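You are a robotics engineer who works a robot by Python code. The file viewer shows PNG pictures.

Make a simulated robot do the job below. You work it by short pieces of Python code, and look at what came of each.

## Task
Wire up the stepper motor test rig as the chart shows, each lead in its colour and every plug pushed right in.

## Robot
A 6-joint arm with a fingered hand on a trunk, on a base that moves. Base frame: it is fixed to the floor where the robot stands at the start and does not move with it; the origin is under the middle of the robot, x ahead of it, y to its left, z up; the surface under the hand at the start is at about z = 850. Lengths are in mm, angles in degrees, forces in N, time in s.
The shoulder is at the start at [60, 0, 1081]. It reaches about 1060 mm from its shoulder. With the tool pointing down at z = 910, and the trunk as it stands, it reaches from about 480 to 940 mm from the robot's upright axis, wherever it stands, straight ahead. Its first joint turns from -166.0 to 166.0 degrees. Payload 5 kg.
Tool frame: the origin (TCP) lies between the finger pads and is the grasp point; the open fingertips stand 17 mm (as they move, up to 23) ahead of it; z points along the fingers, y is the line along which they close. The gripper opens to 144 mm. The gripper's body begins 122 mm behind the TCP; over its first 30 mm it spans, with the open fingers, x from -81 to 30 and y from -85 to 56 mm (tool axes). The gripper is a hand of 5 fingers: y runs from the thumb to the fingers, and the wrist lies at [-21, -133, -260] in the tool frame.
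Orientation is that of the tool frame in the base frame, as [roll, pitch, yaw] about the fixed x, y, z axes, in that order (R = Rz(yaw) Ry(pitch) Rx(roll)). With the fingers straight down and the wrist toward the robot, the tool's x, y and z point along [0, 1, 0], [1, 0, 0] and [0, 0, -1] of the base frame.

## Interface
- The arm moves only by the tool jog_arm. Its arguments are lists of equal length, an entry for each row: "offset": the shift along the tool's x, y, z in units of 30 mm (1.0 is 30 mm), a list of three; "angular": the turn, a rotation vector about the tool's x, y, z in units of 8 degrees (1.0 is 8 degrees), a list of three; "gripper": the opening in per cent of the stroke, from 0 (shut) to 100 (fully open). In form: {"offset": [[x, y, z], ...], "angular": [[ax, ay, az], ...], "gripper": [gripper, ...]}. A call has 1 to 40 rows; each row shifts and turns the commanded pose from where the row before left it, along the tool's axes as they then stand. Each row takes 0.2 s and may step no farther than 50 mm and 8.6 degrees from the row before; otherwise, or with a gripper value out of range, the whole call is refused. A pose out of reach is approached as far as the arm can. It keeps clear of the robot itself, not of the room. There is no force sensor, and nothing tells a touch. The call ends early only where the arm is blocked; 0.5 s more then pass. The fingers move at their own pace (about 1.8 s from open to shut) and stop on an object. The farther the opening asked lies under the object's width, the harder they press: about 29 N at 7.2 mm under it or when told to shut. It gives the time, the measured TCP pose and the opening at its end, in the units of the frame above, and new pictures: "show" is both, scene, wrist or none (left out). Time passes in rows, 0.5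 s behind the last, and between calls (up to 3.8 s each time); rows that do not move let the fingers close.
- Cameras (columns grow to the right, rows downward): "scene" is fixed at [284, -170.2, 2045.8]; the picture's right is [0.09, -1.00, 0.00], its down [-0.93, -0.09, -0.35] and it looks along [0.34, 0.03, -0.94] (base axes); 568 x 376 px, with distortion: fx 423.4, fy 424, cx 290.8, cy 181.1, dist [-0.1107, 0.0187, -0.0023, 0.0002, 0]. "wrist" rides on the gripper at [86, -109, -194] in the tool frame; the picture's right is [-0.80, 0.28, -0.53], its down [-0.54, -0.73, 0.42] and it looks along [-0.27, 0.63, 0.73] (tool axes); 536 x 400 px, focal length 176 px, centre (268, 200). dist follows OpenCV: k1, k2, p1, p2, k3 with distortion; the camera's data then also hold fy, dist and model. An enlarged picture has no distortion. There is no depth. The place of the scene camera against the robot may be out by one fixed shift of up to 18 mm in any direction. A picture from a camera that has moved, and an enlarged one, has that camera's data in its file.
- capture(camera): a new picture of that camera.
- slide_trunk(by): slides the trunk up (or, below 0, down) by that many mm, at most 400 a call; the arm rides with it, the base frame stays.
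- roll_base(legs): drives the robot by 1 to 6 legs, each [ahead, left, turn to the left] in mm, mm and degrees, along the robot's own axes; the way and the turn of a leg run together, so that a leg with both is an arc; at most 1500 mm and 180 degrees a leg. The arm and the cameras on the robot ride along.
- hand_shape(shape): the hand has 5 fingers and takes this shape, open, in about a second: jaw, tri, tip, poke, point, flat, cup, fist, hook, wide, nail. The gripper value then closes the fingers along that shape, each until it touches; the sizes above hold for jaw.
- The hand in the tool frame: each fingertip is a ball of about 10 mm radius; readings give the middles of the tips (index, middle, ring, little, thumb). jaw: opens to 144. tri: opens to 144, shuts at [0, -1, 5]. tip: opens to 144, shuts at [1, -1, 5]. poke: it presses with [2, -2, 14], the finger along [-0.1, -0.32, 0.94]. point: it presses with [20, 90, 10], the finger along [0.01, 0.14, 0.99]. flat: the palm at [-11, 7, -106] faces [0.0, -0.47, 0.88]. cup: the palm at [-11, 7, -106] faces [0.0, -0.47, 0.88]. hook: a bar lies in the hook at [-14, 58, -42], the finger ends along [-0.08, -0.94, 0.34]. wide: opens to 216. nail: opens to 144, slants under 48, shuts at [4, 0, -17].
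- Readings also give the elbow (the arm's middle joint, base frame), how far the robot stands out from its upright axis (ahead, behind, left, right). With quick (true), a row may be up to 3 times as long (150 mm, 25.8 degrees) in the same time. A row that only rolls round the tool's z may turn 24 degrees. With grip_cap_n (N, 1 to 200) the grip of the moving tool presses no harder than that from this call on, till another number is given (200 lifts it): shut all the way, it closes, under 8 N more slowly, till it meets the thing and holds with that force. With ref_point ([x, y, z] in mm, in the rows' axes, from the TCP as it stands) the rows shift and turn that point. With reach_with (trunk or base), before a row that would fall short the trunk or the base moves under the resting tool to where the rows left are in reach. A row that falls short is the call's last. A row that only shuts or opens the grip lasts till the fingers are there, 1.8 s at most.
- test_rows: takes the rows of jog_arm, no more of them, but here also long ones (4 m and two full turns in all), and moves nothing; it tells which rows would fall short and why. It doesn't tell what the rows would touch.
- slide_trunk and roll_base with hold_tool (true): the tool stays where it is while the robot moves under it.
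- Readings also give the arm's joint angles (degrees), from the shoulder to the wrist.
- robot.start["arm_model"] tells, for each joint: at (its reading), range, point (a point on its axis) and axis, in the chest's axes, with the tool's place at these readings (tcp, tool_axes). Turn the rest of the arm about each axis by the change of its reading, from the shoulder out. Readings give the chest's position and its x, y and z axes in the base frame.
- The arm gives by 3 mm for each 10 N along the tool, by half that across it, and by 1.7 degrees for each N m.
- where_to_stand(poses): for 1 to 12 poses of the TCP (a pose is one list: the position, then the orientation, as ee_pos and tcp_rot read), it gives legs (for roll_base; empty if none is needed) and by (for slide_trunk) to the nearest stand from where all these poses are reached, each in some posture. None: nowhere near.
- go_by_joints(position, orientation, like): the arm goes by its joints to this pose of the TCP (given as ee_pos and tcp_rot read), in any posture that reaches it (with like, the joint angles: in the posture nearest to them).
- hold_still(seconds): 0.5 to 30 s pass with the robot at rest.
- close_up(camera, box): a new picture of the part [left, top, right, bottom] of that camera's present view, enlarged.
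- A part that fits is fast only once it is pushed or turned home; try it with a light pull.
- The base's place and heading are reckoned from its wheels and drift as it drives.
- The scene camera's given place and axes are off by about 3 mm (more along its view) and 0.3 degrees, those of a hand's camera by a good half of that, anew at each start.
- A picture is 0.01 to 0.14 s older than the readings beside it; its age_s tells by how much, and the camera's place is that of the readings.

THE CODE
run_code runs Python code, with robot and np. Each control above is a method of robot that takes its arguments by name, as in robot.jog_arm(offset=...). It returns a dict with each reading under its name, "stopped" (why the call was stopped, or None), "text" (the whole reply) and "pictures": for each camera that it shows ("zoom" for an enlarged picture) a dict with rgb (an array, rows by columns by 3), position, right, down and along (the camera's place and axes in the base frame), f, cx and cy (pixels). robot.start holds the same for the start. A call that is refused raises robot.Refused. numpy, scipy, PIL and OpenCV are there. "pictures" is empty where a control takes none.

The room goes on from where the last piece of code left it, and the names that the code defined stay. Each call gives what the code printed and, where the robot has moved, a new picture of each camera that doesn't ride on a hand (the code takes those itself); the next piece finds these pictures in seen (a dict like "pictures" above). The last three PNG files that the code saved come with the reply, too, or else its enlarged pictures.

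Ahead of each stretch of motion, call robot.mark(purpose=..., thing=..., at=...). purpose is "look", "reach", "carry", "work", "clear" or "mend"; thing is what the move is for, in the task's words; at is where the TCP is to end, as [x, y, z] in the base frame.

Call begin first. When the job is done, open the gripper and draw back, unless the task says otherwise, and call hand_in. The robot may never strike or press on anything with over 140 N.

Request:
begin()

```text
The code runs in /workdir/runs/start0.
time_s: 0.0
ee_pos: [424.0, -291.3, 1167.8]
tcp_rot: [179.9, 0.0, 90.0]
gripper_width: 143.5
shape: jaw
fingertips: [[9.0, 80.9, 5.6], [-16.7, 81.8, 5.9], [-39.1, 83.1, 0.0], [-61.9, 80.1, -25.9], [-0.6, -83.0, 3.4]]
joint angles: [53.6, -10.2, 0.0, 106.7, 11.8, 74.9, -84.3]
elbow: [45.0, 18.7, 1436.7]
trunk travel left (down, up): [-490.0, 100.0]
robot x, y, heading: [-1.1, -1.6, -0.0]
stands out: [532.0, 319.0, 319.0, 380.0]
chest position: [-0.2, -1.1, 1080.1]
chest axes: [[1.0, 0.0, -0.0002], [0.0, 1.0, 0.0002], [0.0002, -0.0002, 1.0]]
at 0 s; pictures: scene
```

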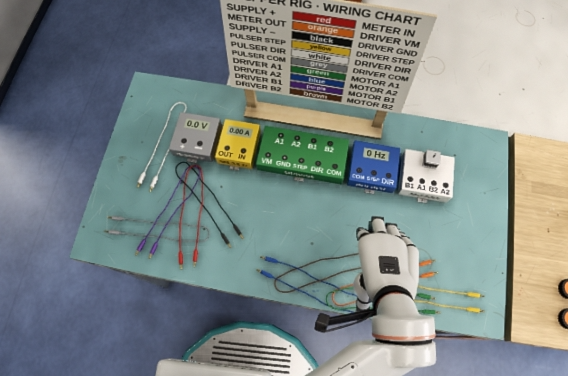

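```python
import pprint
for k,v in robot.start.items():
    if k!='pictures': print(k, ':', v)
p=robot.start['pictures']['scene']
print({k:v for k,v in p.items() if k!='rgb'})
from PIL import Image
def save(pic,name,scale=1):
    im=Image.fromarray(pic['rgb'])
    if scale!=1: im=im.resize((int(im.width*scale),int(im.height*scale)),Image.LANCZOS)
    im.save(name)
r=robot.close_up(camera='scene',box=[210,0,440,130])
print({k:v for k,v in r['pictures']['zoom'].items() if k!='rgb'}, r['pictures']['zoom']['rgb'].shape)
save(r['pictures']['zoom'],'chart.png')
r=robot.close_up(camera='scene',box=[160,100,320,200])
save(r['pictures']['zoom'],'b1.png')
r=robot.close_up(camera='scene',box=[310,115,470,215])
save(r['pictures']['zoom'],'b2.png')
```

```text
stopped : None
text : time_s: 0.0
ee_pos: [424.0, -291.3, 1167.8]
tcp_rot: [179.9, 0.0, 90.0]
gripper_width: 143.5
shape: jaw
fingertips: [[9.0, 80.9, 5.6], [-16.7, 81.8, 5.9], [-39.1, 83.1, 0.0], [-61.9, 80.1, -25.9], [-0.6, -83.0, 3.4]]
joint angles: [53.6, -10.2, 0.0, 106.7, 11.8, 74.9, -84.3]
elbow: [45.0, 18.7, 1436.7]
trunk travel left (down, up): [-490.0, 100.0]
robot x, y, heading: [-1.1, -1.6, -0.0]
stands out: [532.0, 319.0, 319.0, 380.0]
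chest position: [-0.2, -1.1, 1080.1]
chest axes: [[1.0, 0.0, -0.0002], [0.0, 1.0, 0.0002], [0.0002, -0.0002, 1.0]]
time_s : 0.0
ee_pos : [424.0, -291.3, 1167.8]
tcp_rot : [179.9, 0.0, 90.0]
gripper_width : 143.5
shape : jaw
fingertips : [[9.0, 80.9, 5.6], [-16.7, 81.8, 5.9], [-39.1, 83.1, 0.0], [-61.9, 80.1, -25.9], [-0.6, -83.0, 3.4]]
joint angles : [53.6, -10.2, 0.0, 106.7, 11.8, 74.9, -84.3]
elbow : [45.0, 18.7, 1436.7]
trunk travel left (down, up) : [-490.0, 100.0]
robot x, y, heading : [-1.1, -1.6, -0.0]
stands out : [532.0, 319.0, 319.0, 380.0]
chest position : [-0.2, -1.1, 1080.1]
chest axes : [[1.0, 0.0, -0.0002], [0.0, 1.0, 0.0002], [0.0002, -0.0002, 1.0]]
arm_model : {'at': [53.62, -10.18, 0.0, 106.72, 11.81, 74.89, -84.26], 'range': [[-164.0, 164.0], [-84.0, 118.0], [0.0, 0.0], [2.0, 147.0], [-164.0, 164.0], [-164.0, 164.0], [-172.0, 172.0]], 'point': [[59.8, 0.2, -171.4], [59.7, 0.3, 0.3], [48.6, 15.4, 104.7], [45.4, 19.7, 355.3], [125.4, -88.9, 379.3], [289.8, -312.1, 347.6], [332.0, -312.1, 291.7]], 'axis': [[0.0002, -0.0002, -1.0], [0.8051, 0.5931, 0.0], [0.0, 0.0, 0.0], [0.8051, 0.5931, 0.0], [0.5893, -0.7999, -0.1135], [0.9891, 0.0865, 0.1193], [0.602, -0.0003, -0.7985]], 'slides': [False, False, False, False, False, False, False], 'tcp': [423.2, -290.8, 87.5], 'tool_axes': [[0.0001, 1.0, -0.0003], [1.0, -0.0001, 0.0003], [0.0003, -0.0003, -1.0]]}
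{'position': array([ 284. , -170.2, 2045.8]), 'right': array([ 0.0919, -0.9958,  0.    ]), 'down': array([-0.9344, -0.0863, -0.3456]), 'along': array([ 0.3441,  0.0318, -0.9384]), 'f': 423.4, 'cx': 290.8, 'cy': 181.1, 'fy': 424.0, 'dist': array([-0.1107,  0.0187, -0.0023,  0.0002,  0.    ]), 'model': 'radial', 'age_s': 0.068}
{'position': array([ 284. , -170.2, 2045.8]), 'right': array([ 0.0919, -0.9958,  0.    ]), 'down': array([-0.9344, -0.0863, -0.3456]), 'along': array([ 0.3441,  0.0318, -0.9384]), 'f': 1015.5, 'cx': 198.1, 'cy': 473.1, 'age_s': 0.068} (377, 568, 3)
at 0 s; pictures: chart.png, b1.png, b2.png
```

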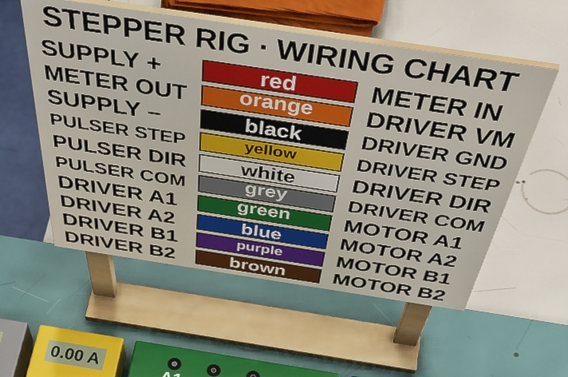

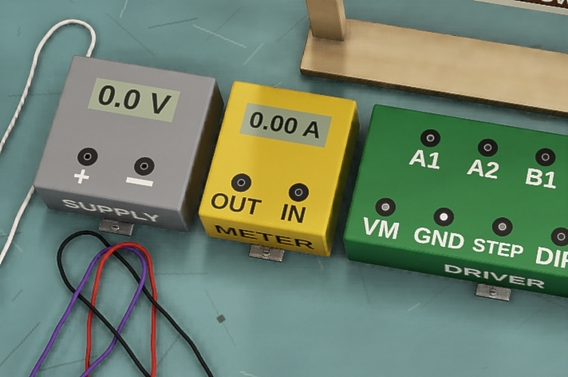

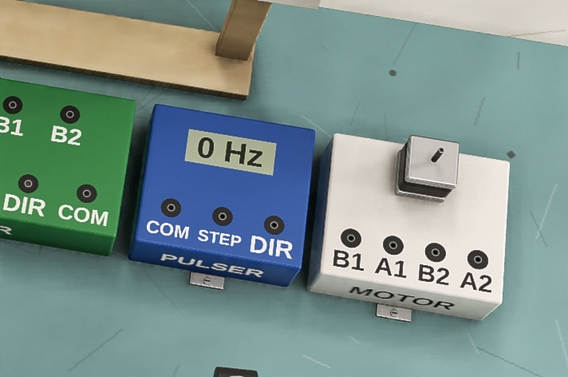

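```python
r=robot.close_up(camera='scene',box=[90,150,260,275]); save(r['pictures']['zoom'],'l1.png',2)
r=robot.close_up(camera='scene',box=[245,210,500,340]); save(r['pictures']['zoom'],'l2.png',2)
r=robot.capture(camera='wrist'); print({k:v for k,v in r['pictures']['wrist'].items() if k!='rgb'}); save(r['pictures']['wrist'],'w.png',2)
W0=r['pictures']['wrist']
```

```text
{'position': array([ 315.6, -205.1, 1361.8]), 'right': array([ 0.2847, -0.7963,  0.5337]), 'down': array([-0.726 , -0.5427, -0.4223]), 'along': array([ 0.6259, -0.2673, -0.7326]), 'f': 175.7, 'cx': 268.0, 'cy': 200.0, 'age_s': 0.041}
at 0 s; pictures: l1.png, l2.png, w.png
```

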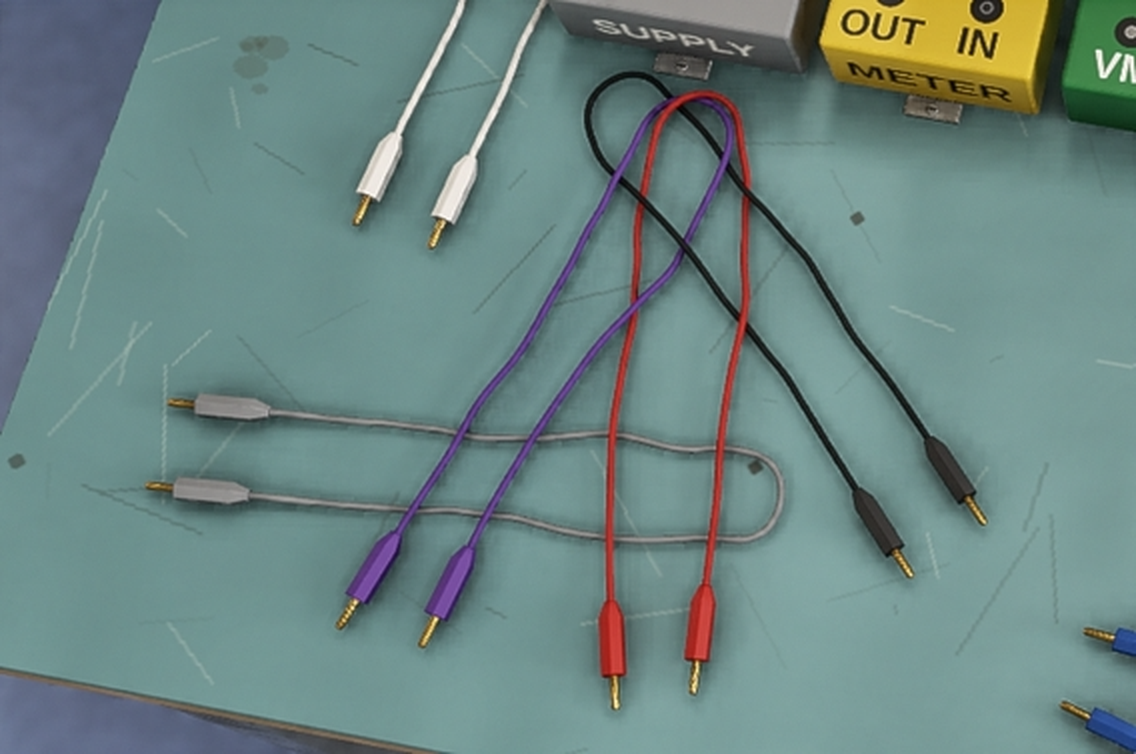

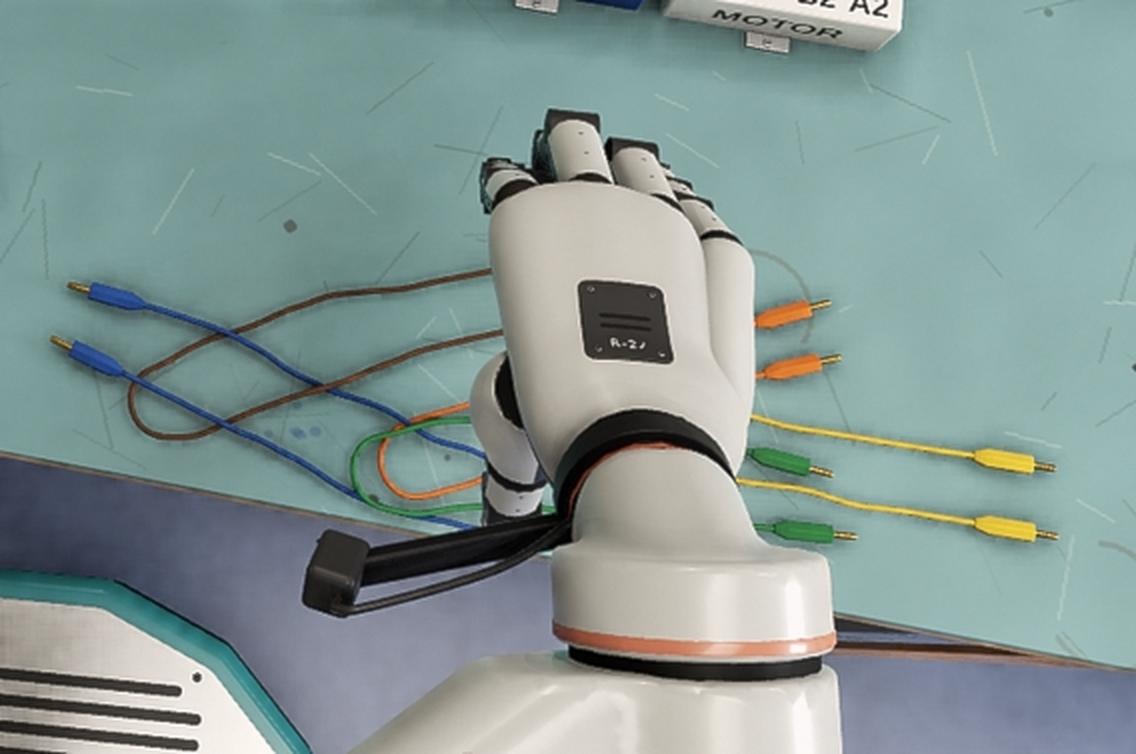

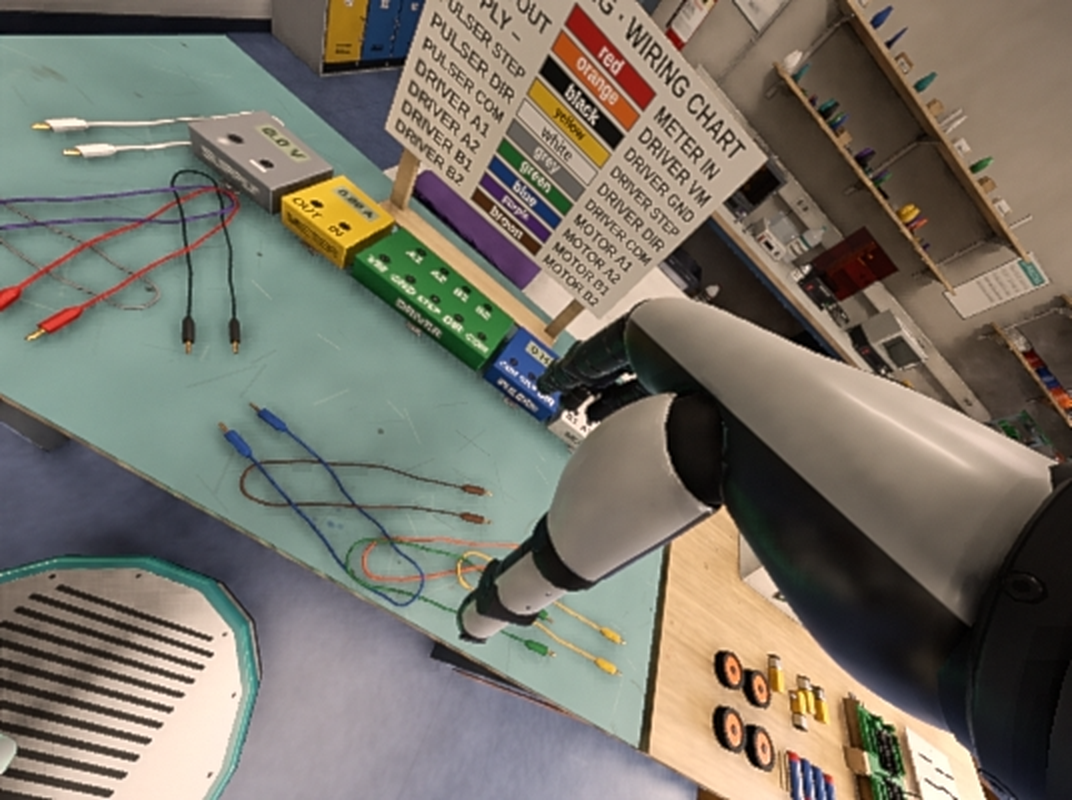

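```python
import cv2
from scipy.spatial.transform import Rotation as Rot
from scipy.optimize import least_squares
np.set_printoptions(precision=2,suppress=True,linewidth=160)
def camR(p):
    M=np.array([p['right'],p['down'],p['along']],float)
    U,_,Vt=np.linalg.svd(M); return U@Vt
def proj(p,X):
    c=(np.asarray(X,float)-p['position'])@camR(p).T
    x=c[...,0]/c[...,2]; y=c[...,1]/c[...,2]
    if 'dist' in p:
        k1,k2,p1,p2,k3=p['dist']; r2=x*x+y*y; rad=1+k1*r2+k2*r2*r2+k3*r2**3
        x,y=x*rad+2*p1*x*y+p2*(r2+2*x*x), y*rad+p1*(r2+2*y*y)+2*p2*x*y
    return np.stack([p['f']*x+p['cx'],p.get('fy',p['f'])*y+p['cy']],-1)
def ray(p,uv):
    u,v=uv
    if 'dist' in p:
        K=np.array([[p['f'],0,p['cx']],[0,p['fy'],p['cy']],[0,0,1]])
        x,y=cv2.undistortPoints(np.array([[[u,v]]],float),K,np.array(p['dist']))[0,0]
    else: x,y=(u-p['cx'])/p['f'],(v-p['cy'])/p['f']
    d=camR(p).T@np.array([x,y,1.]); return d/np.linalg.norm(d)
def onz(p,uv,z):
    d=ray(p,uv); return p['position']+d*(z-p['position'][2])/d[2]
def tri(obs):
    A=np.zeros((3,3)); b=np.zeros(3)
    for o,d in obs:
        M=np.eye(3)-np.outer(d,d); A+=M; b+=M@o
    X=np.linalg.solve(A,b)
    return X,[np.linalg.norm(np.cross(X-o,d)) for o,d in obs]
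S0=robot.start['pictures']['scene']
def zoom(cam,u,v,w):
    W,H=(568,376) if cam=='scene' else (536,400)
    h=w*H/W
    l=min(max(u-w/2,0),W-w); t=min(max(v-h/2,0),H-h)
    return robot.close_up(camera=cam,box=[float(l),float(t),float(l+w),float(t+h)])['pictures']['zoom']
z1=zoom('scene',190,250,60); save(z1,'z1.png',2)
z2=zoom('scene',298,160,94); save(z2,'z2.png',2)
z3=zoom('wrist',225,150,89); save(z3,'z3.png',2)
for z in (z1,z2,z3): print(z['f'],z['cx'],z['cy'],z['rgb'].shape)
```

```text
3878.6 1219.4 -450.8 (377, 568, 3)
2550.2 240.3 315.5 (377, 568, 3)
1057.9 527.0 501.1 (400, 536, 3)
at 0 s; pictures: z1.png, z2.png, z3.png
```

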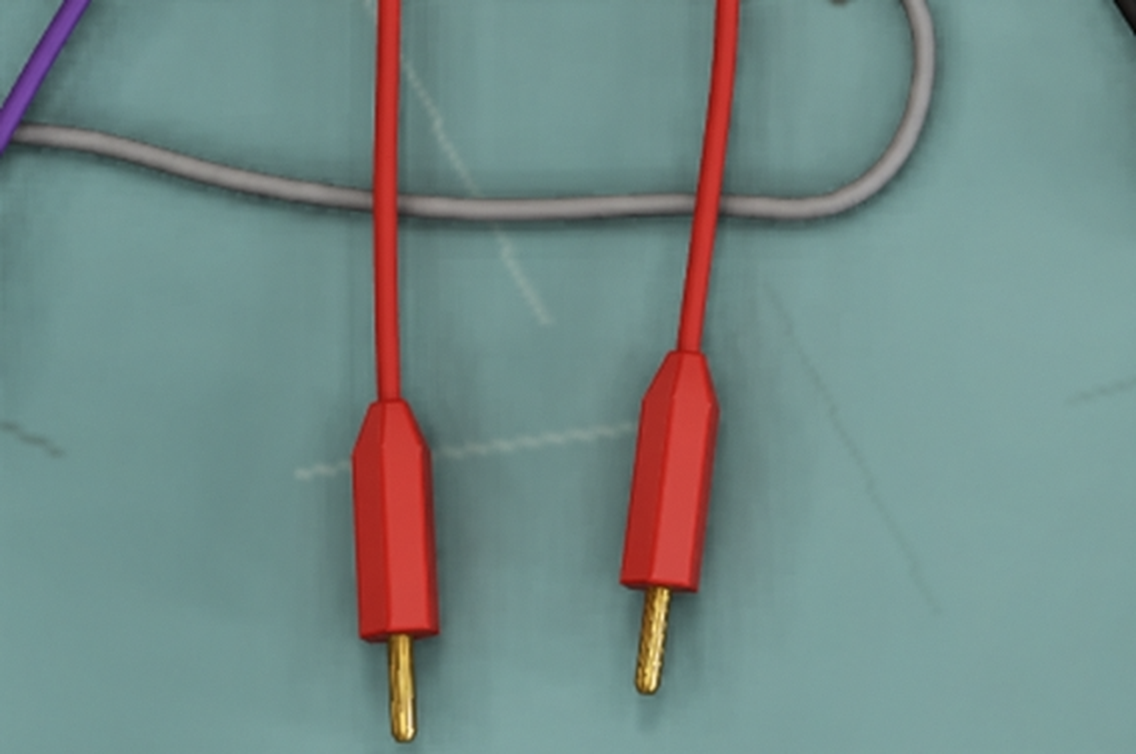

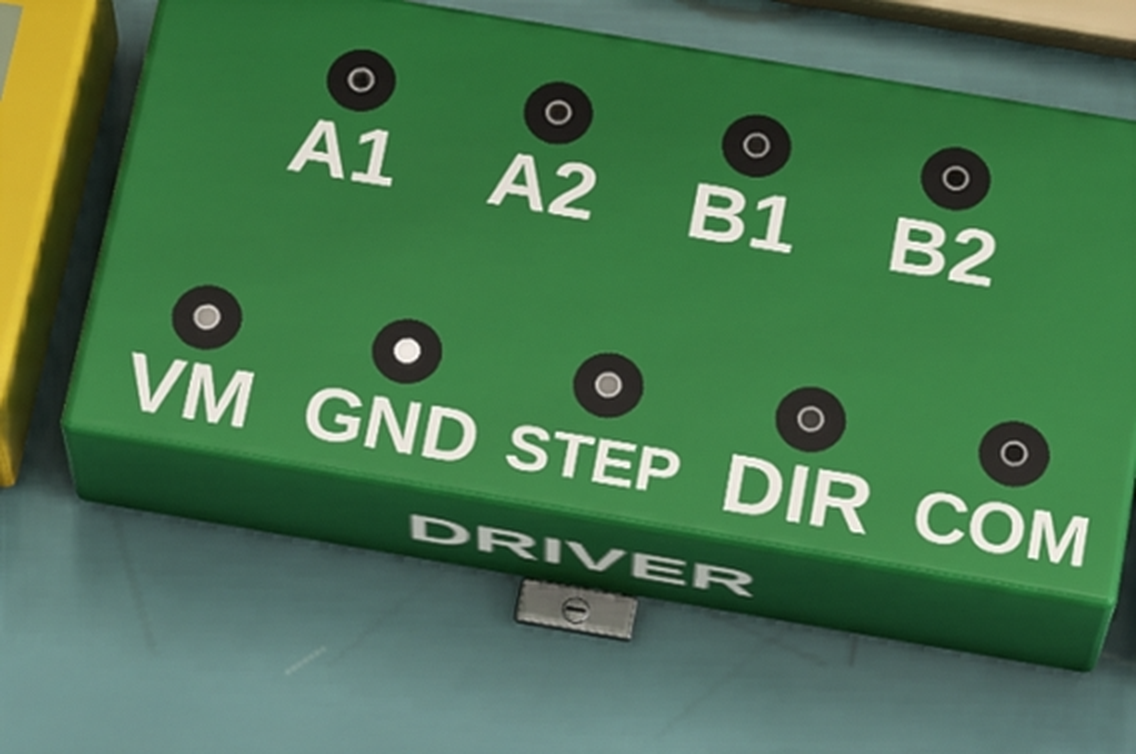

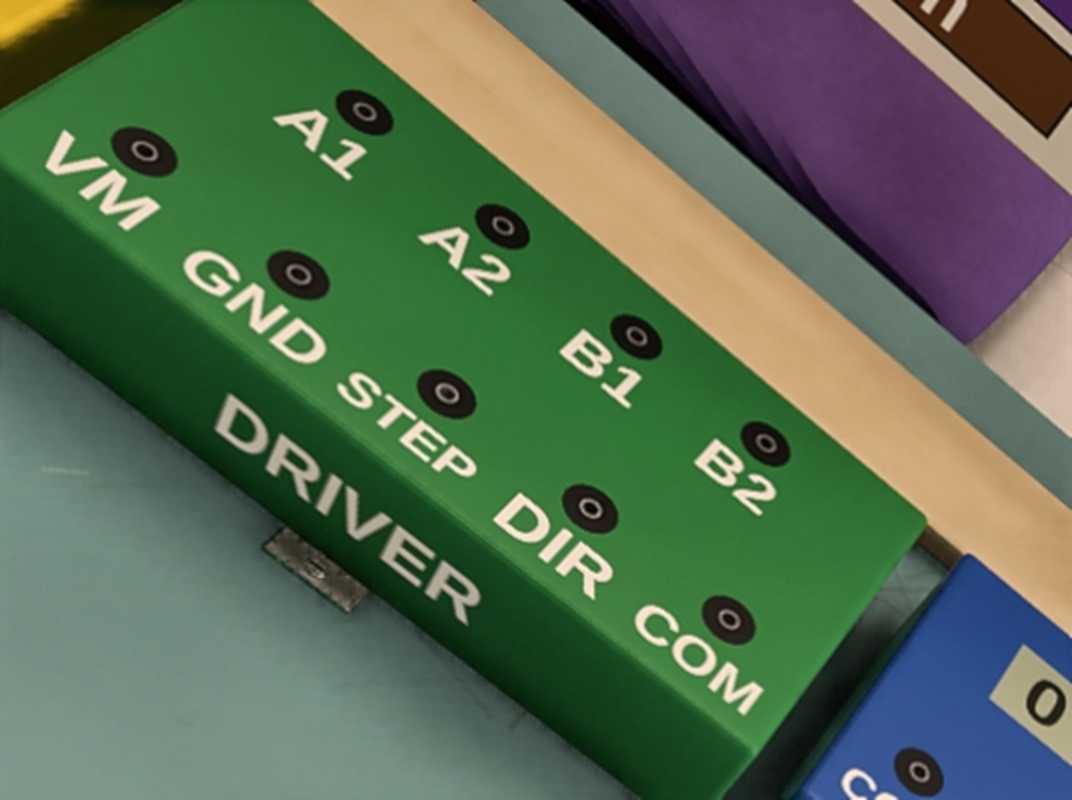

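```python
from scipy import ndimage as ndi
def find_disc(z,uv,rad):
    g=z['rgb'].astype(float).max(2)
    u,v=uv; R=int(rad*2.2)
    u0,v0=int(max(u-R,0)),int(max(v-R,0))
    sub=g[v0:int(v+R),u0:int(u+R)]
    bg=np.median(sub); dk=np.percentile(sub,5)
    m=ndi.binary_fill_holes(sub<(bg+dk)/2)
    lab,n=ndi.label(m); best=None
    for i in range(1,n+1):
        mm=lab==i; a=mm.sum()
        if a<0.3*np.pi*rad*rad: continue
        cs,_=cv2.findContours(mm.astype(np.uint8),cv2.RETR_EXTERNAL,cv2.CHAIN_APPROX_NONE)
        e=cv2.fitEllipse(cs[0]); fill=a/(np.pi*(e[1][0]+1)*(e[1][1]+1)/4)
        cy,cx=ndi.center_of_mass(mm)
        d=np.hypot(cx+u0-u,cy+v0-v)
        if fill>0.88 and (best is None or d<best[0]): best=(d,(cx+u0,cy+v0),e[1],fill)
    return best
approx={'S+':(184.5,144.5),'S-':(200.5,147),'MOUT':(228,151.5),'MIN':(244,154),'VM':(268,158),'GND':(285,161),'STEP':(301.5,164),'DIR':(318,166.5),'COM':(335,169.5),
'A1':(281,138),'A2':(297,141),'B1':(314,143.5),'B2':(330,146),'PCOM':(358.5,173.5),'PSTEP':(373,176),'PDIR':(387,178.5),'mB1':(409,182),'mA1':(421,184),'mB2':(433,186),'mA2':(445,188)}
sray={}
for k,uv in approx.items():
    z=zoom('scene',uv[0],uv[1],94)
    X=onz(S0,uv,900); b=find_disc(z,proj(z,X),16)
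    sray[k]=ray(z,b[1]); print(k,np.round(b[0],1),np.round(b[2],1),onz(z,b[1],900))
wray={}
for k,uv in {'VM':(143,151),'GND':(298,274),'STEP':(446,393),'DIR':(589,508),'COM':(728,619),'A1':(364,112),'A2':(502,226),'B1':(636,336),'B2':(765,443),'PCOM':(918,772)}.items():
    b=find_disc(z3,np.array(uv)/2,14); wray[k]=ray(z3,b[1])
    print(k,tri([(S0['position'],sray[k]),(z3['position'],wray[k])]))
```

```text
S+ 22.0 [28.8 33.4] [802.82 201.26 900.  ]
S- 21.6 [29.3 33.7] [798.51 151.5  900.  ]
MOUT 21.5 [29.6 33.6] [790.97  67.28 900.  ]
MIN 19.8 [30.7 33.7] [786.49  17.71 900.  ]
VM 18.6 [31.1 34. ] [779.89 -56.71 900.  ]
GND 19.9 [31.6 34.2] [ 775.41 -106.39  900.  ]
STEP 20.6 [31.  34.3] [ 770.81 -156.1   900.  ]
DIR 18.6 [31.7 34.3] [ 766.42 -205.99  900.  ]
COM 19.7 [31.5 34.5] [ 762.11 -255.66  900.  ]
A1 16.5 [29.7 33.5] [847.34 -87.95 900.  ]
A2 18.0 [30.3 33.4] [ 842.77 -137.72  900.  ]
B1 17.1 [30.4 33.5] [ 838.48 -187.4   900.  ]
B2 15.3 [30.3 33.9] [ 834.02 -237.18  900.  ]
PCOM 19.1 [31.4 34.8] [ 755.6  -327.04  900.  ]
PSTEP 19.3 [31.3 34.8] [ 751.71 -370.28  900.  ]
PDIR 20.6 [31.3 34.9] [ 747.85 -413.4   900.  ]
mB1 18.7 [30.6 34.9] [ 742.12 -477.46  900.  ]
mA1 18.1 [30.6 34.6] [ 739.02 -512.23  900.  ]
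mB2 17.4 [30.4 35.1] [ 735.86 -547.04  900.  ]
mA2 17.1 [30.1 35.1] [ 732.82 -581.96  900.  ]
VM (array([767.74, -49.13, 916.79]), [np.float64(10.396048982841387), np.float64(10.396048982841227)])
GND (array([765.21, -97.34, 914.33]), [np.float64(10.595503546180241), np.float64(10.59550354618025)])
STEP (array([ 763.02, -145.88,  911.19]), [np.float64(10.737138233885029), np.float64(10.737138233884991)])
DIR (array([ 761.42, -194.97,  907.36]), [np.float64(10.9035259018772), np.float64(10.903525901877114)])
COM (array([ 760.47, -244.66,  902.48]), [np.float64(10.791172588270443), np.float64(10.791172588270484)])
A1 (array([837.06, -78.77, 912.62]), [np.float64(10.814410190041677), np.float64(10.814410190041725)])
A2 (array([ 834.56, -127.48,  910.3 ]), [np.float64(10.952645865455008), np.float64(10.952645865455043)])
B1 (array([ 832.82, -176.45,  907.21]), [np.float64(11.011520014258345), np.float64(11.01152001425838)])
B2 (array([ 831.  , -225.94,  904.03]), [np.float64(11.009400370595593), np.float64(11.009400370595605)])
PCOM (array([ 758.38, -316.98,  896.24]), [np.float64(10.609473035662825), np.float64(10.609473035662726)])
at 0 s; pictures: 028_zoom.png, 029_zoom.png, 030_zoom.png
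```

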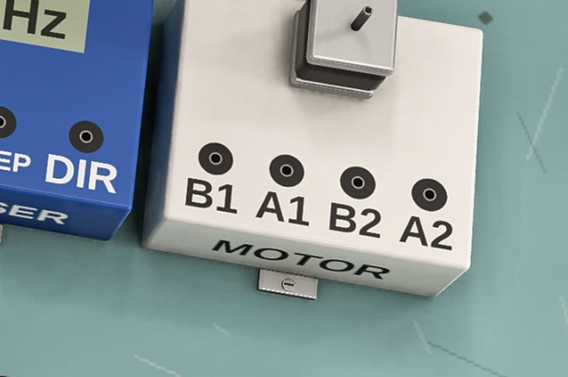

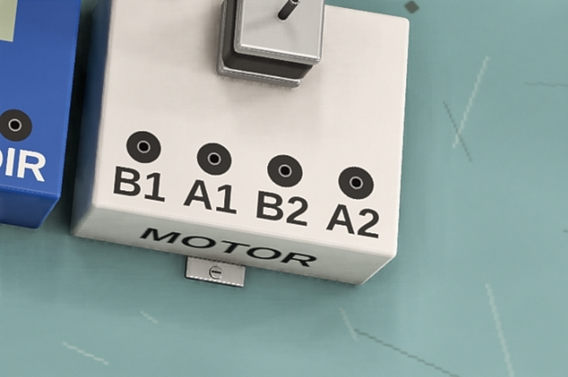

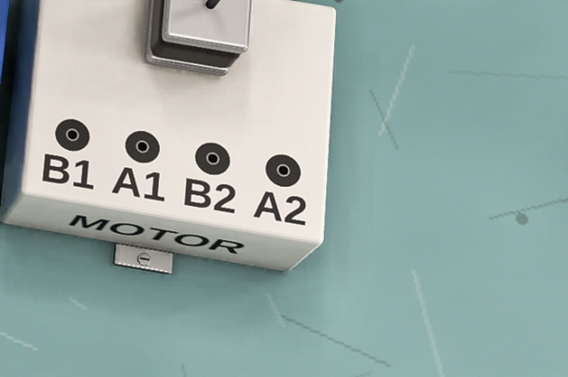

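```python
import time
def tiles(cam,box,w):
    W,H=(568,376) if cam=='scene' else (536,400); h=w*H/W
    nx=max(1,int(np.ceil((box[2]-box[0]-w)/(w*0.85)))+1); ny=max(1,int(np.ceil((box[3]-box[1]-h)/(h*0.85)))+1)
    us=np.linspace(box[0]+w/2,box[2]-w/2,nx) if nx>1 else [(box[0]+box[2])/2]
    vs=np.linspace(box[1]+h/2,box[3]-h/2,ny) if ny>1 else [(box[1]+box[3])/2]
    return [zoom(cam,u,v,w) for v in vs for u in us]
def ortho(ts,xr,yr,z,res,adj=None):
    # picture: up = +x, left = +y
    xs=np.arange(xr[1],xr[0],-res); ys=np.arange(yr[1],yr[0],-res)
    Xg,Yg=np.meshgrid(xs,ys,indexing='ij'); P=np.stack([Xg,Yg,np.full_like(Xg,z)],-1)
    out=np.zeros(Xg.shape+(3,),np.uint8); best=np.zeros(Xg.shape)
    for t in ts:
        if adj: t=adj(t)
        uv=proj(t,P).astype(np.float32); H,W=t['rgb'].shape[:2]
        sc=np.minimum(np.minimum(uv[...,0],W-1-uv[...,0]),np.minimum(uv[...,1],H-1-uv[...,1]))
        m=sc>best
        if m.any():
            im=cv2.remap(t['rgb'],uv[...,0],uv[...,1],cv2.INTER_CUBIC); out[m]=im[m]; best[m]=sc[m]
    return out
t0=time.time()
TS0=tiles('scene',[70,70,520,340],94); print(len(TS0),time.time()-t0)
TW0=tiles('wrist',[0,40,340,360],89); print(len(TW0),time.time()-t0)
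oS=ortho(TS0,(300,1000),(-750,500),850.,1.0); oW=ortho(TW0,(300,1000),(-750,500),850.,1.0)
Image.fromarray(oS).save('oS.png'); Image.fromarray(oW).save('oW.png')
```

```text
30 20.758098602294922
30 37.72150993347168
at 0 s; pictures: oS.png, oW.png
```

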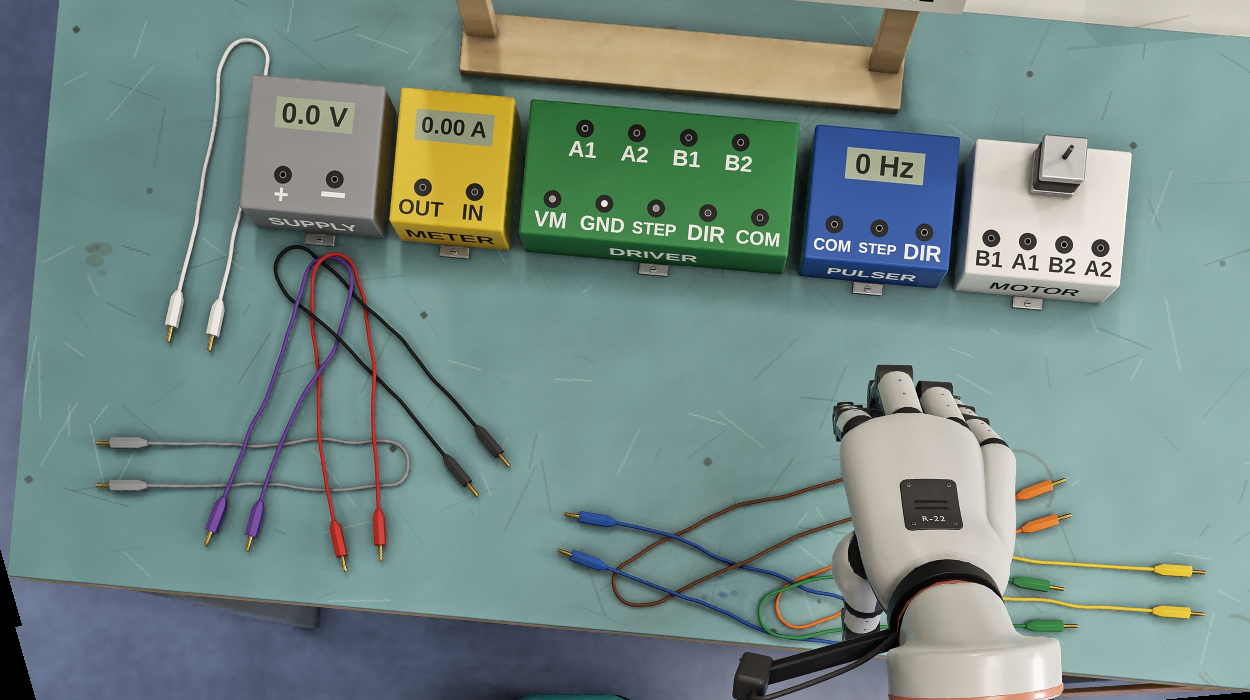

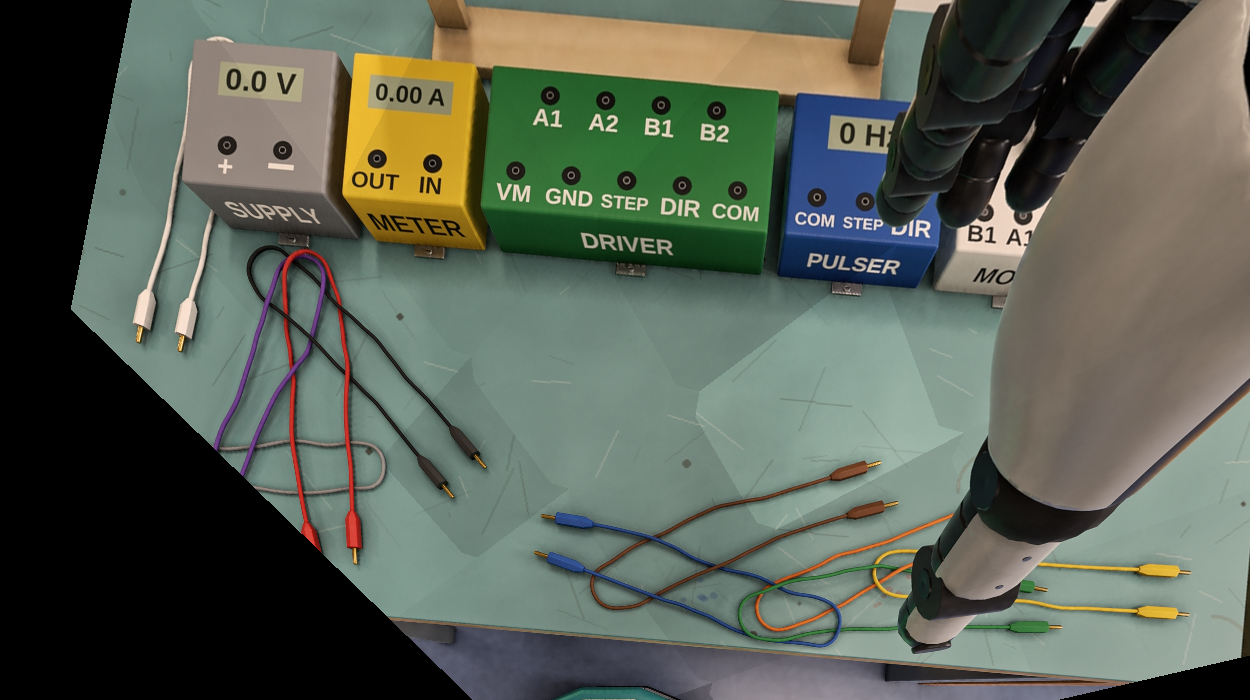

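```python
za=zoom('scene',190,178,45); save(za,'za.png',2)
zb=zoom('wrist',100,105,50); save(zb,'zb.png',2)
zc=zoom('wrist',200,280,89); save(zc,'zc.png',2)
```

```text
at 0 s; pictures: za.png, zb.png, zc.png
```

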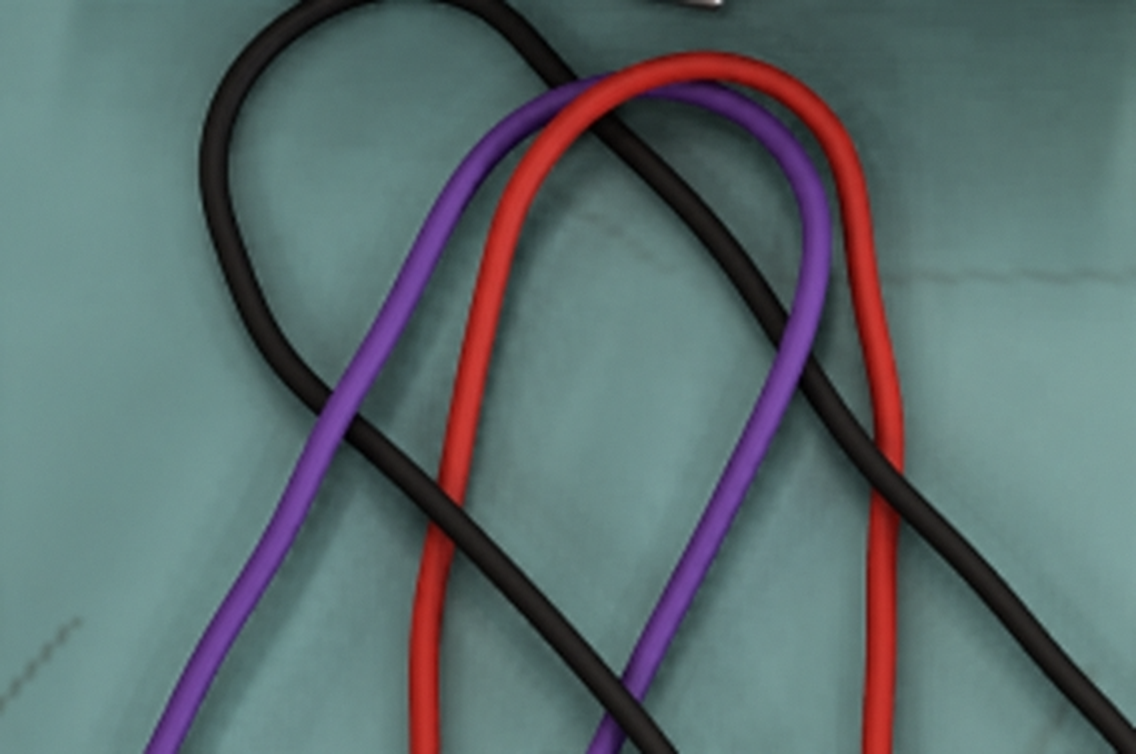

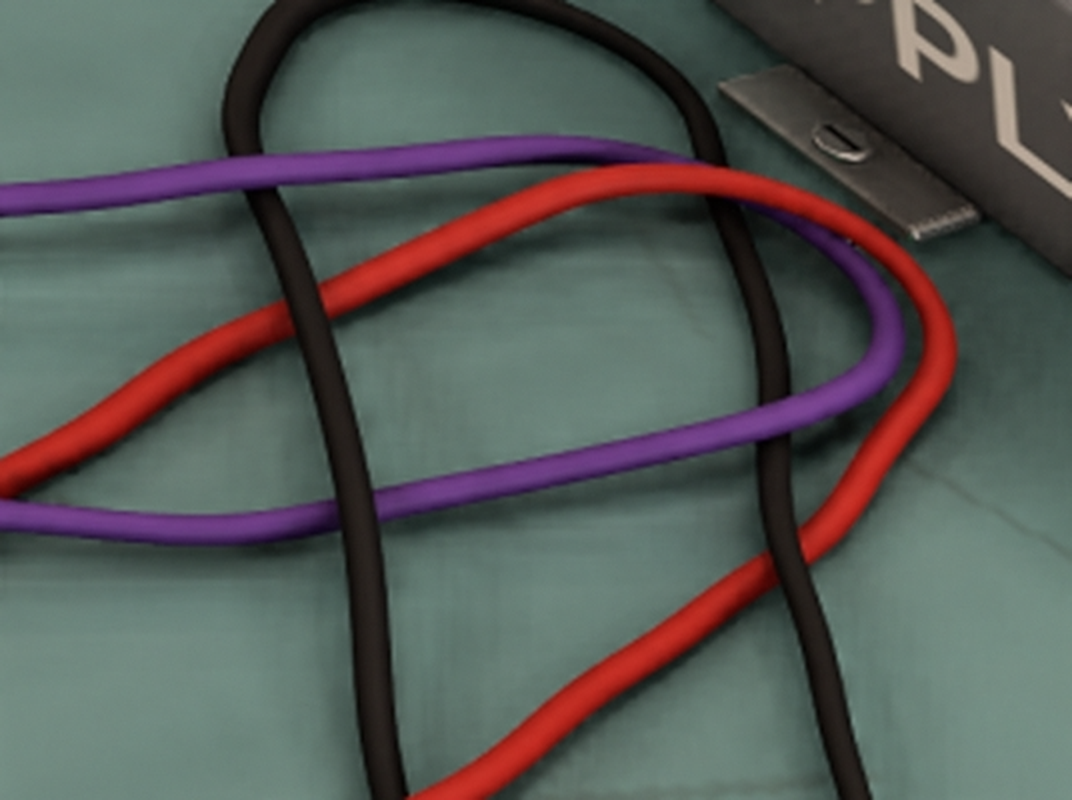

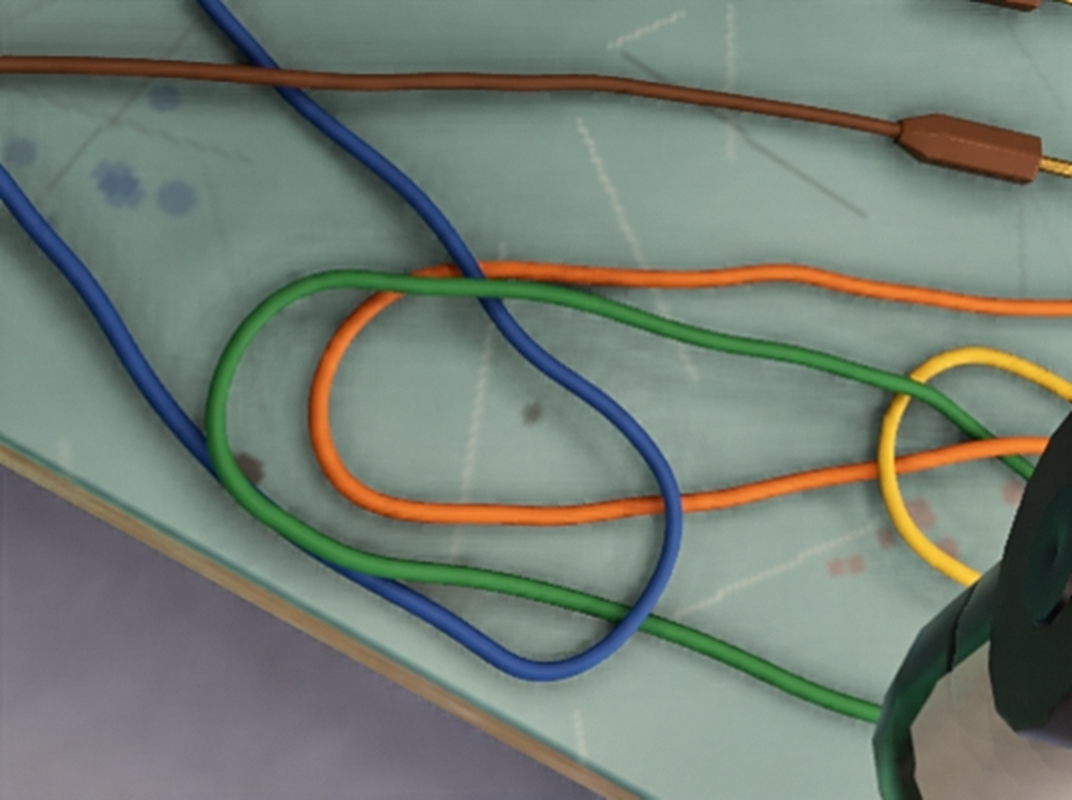

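```python
def patch(ts,X,half,res,adj=None):
    return ortho(ts,(X[0]-half,X[0]+half),(X[1]-half,X[1]+half),X[2],res,adj)
def hp(im):
    g=im.astype(np.float32).mean(2); return cv2.GaussianBlur(g,(0,0),1.2)-cv2.GaussianBlur(g,(0,0),8)
def o2w(u,v,z=850.): return np.array([1000.-v,500.-u,z])
corr=[]
for (u,v,du) in [(149,190,-26),(423,315,-23),(707,461,-21),(830,404,-19),(580,380,-22),(725,593,-20),(462,365,-23),(630,465,-21),(520,425,-22),(710,415,-21),(765,478,-20),(460,548,-23),(1120,530,-15),(1160,650,-15),(1200,530,-15),(820,350,-20)]:
    A=o2w(u,v); B=o2w(u+du,v+2)
    a=hp(patch(TS0,A,16,0.4)); b=hp(patch(TW0,B,24,0.4))
    m=cv2.matchTemplate(b,a,cv2.TM_CCOEFF_NORMED); _,mx,_,loc=cv2.minMaxLoc(m)
    Bm=B-np.array([(loc[1]-20)*0.4,(loc[0]-20)*0.4,0])
    print((u,v),round(mx,2),Bm-A)
    if mx>0.6: corr.append((A,Bm))
```

```text
(149, 190) 0.98 [-1.6 26.8  0. ]
(423, 315) 0.99 [-1.6 23.8  0. ]
(707, 461) 0.99 [-2. 21.  0.]
(830, 404) 0.26 [-0.8 20.2  0. ]
(580, 380) 0.97 [-2. 22.  0.]
(725, 593) 0.86 [-2.4 20.4  0. ]
(462, 365) 0.92 [-2.  23.4  0. ]
(630, 465) 0.95 [-2.  21.4  0. ]
(520, 425) 0.53 [-2.4 22.8  0. ]
(710, 415) 0.79 [-2. 21.  0.]
(765, 478) 0.62 [-6.8 23.6  0. ]
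(460, 548) 0.11 [-6.8 15.   0. ]
(1120, 530) 0.09 [ 6.  11.4  0. ]
(1160, 650) 0.7 [-1.2 17.8  0. ]
(1200, 530) 0.92 [-0.4 19.   0. ]
(820, 350) 0.25 [-4.4 22.8  0. ]
at 0 s; pictures: none, as the robot has not moved
```

```python
AM=robot.start['arm_model']
JI=[0,1,3,4,5,6]
Q0=np.array(AM['at'])[JI]; PT=np.array(AM['point'])[JI]; AX=np.array(AM['axis'])[JI]; AX/=np.linalg.norm(AX,axis=1)[:,None]
RNG=np.array(AM['range'])[JI]
T0p=np.array(AM['tcp']); T0R=Rot.from_matrix(np.array(AM['tool_axes']).T).as_matrix()
def rod(a,t):
    K=np.array([[0,-a[2],a[1]],[a[2],0,-a[0]],[-a[1],a[0],0]]); return np.eye(3)+np.sin(t)*K+(1-np.cos(t))*K@K
def fk(q,full=False):
    R=np.eye(3); t=np.zeros(3); pts=[]; axs=[]
    for i in range(6):
        pts.append(R@PT[i]+t); axs.append(R@AX[i])
        Ri=rod(AX[i],np.radians(q[i]-Q0[i])); t=t+R@(PT[i]-Ri@PT[i]); R=R@Ri
    p=R@T0p+t; Rt=R@T0R
    return (p,Rt,np.array(pts),np.array(axs)) if full else (p,Rt)
def jac(q):
    p,R,pts,axs=fk(q,True)
    return p,R,np.vstack([np.cross(axs,p-pts).T,200*axs.T])
def ik(p,R,q,it=60):
    q=np.array(q,float)
    for _ in range(it):
        pp,RR,J=jac(q); e=np.r_[p-pp,200*Rot.from_matrix(R@RR.T).as_rotvec()]
        if np.linalg.norm(e)<0.05: return q,True
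        dq=np.linalg.solve(J.T@J+9*np.eye(6),J.T@e); m=np.abs(dq).max()
        if m>0.3: dq*=0.3/m
        q+=np.degrees(dq)
    return q,False
def inrange(q,m=0): return np.all(q>=RNG[:,0]+m) and np.all(q<=RNG[:,1]-m)
rng=np.random.default_rng(0)
def allik(p,R,n=40):
    sols=[]
    for _ in range(n):
        q,ok=ik(p,R,rng.uniform(RNG[:,0],RNG[:,1])); q=(q+180)%360-180
        if ok and inrange(q) and not any(np.abs(q-s).max()<3 for s in sols): sols.append(q)
    return sols
print(fk(Q0,True)[2])
# provisional calibration
def adjS(t):
    t=dict(t); t['position']=np.array(t['position'])+SH; return t
SH=np.array([-3.5,21.,6.]); ZT=853.
Image.fromarray(ortho(TS0,(420,720),(-30,450),ZT+5.5,0.4,adjS)).save('a.png')
Image.fromarray(ortho(TW0,(330,570),(-730,-20),ZT+5.5,0.5)).save('b.png')
```

```text
[[  59.8    0.2 -171.4]
 [  59.7    0.3    0.3]
 [  45.4   19.7  355.3]
 [ 125.4  -88.9  379.3]
 [ 289.8 -312.1  347.6]
 [ 332.  -312.1  291.7]]
at 0 s; pictures: a.png, b.png
```

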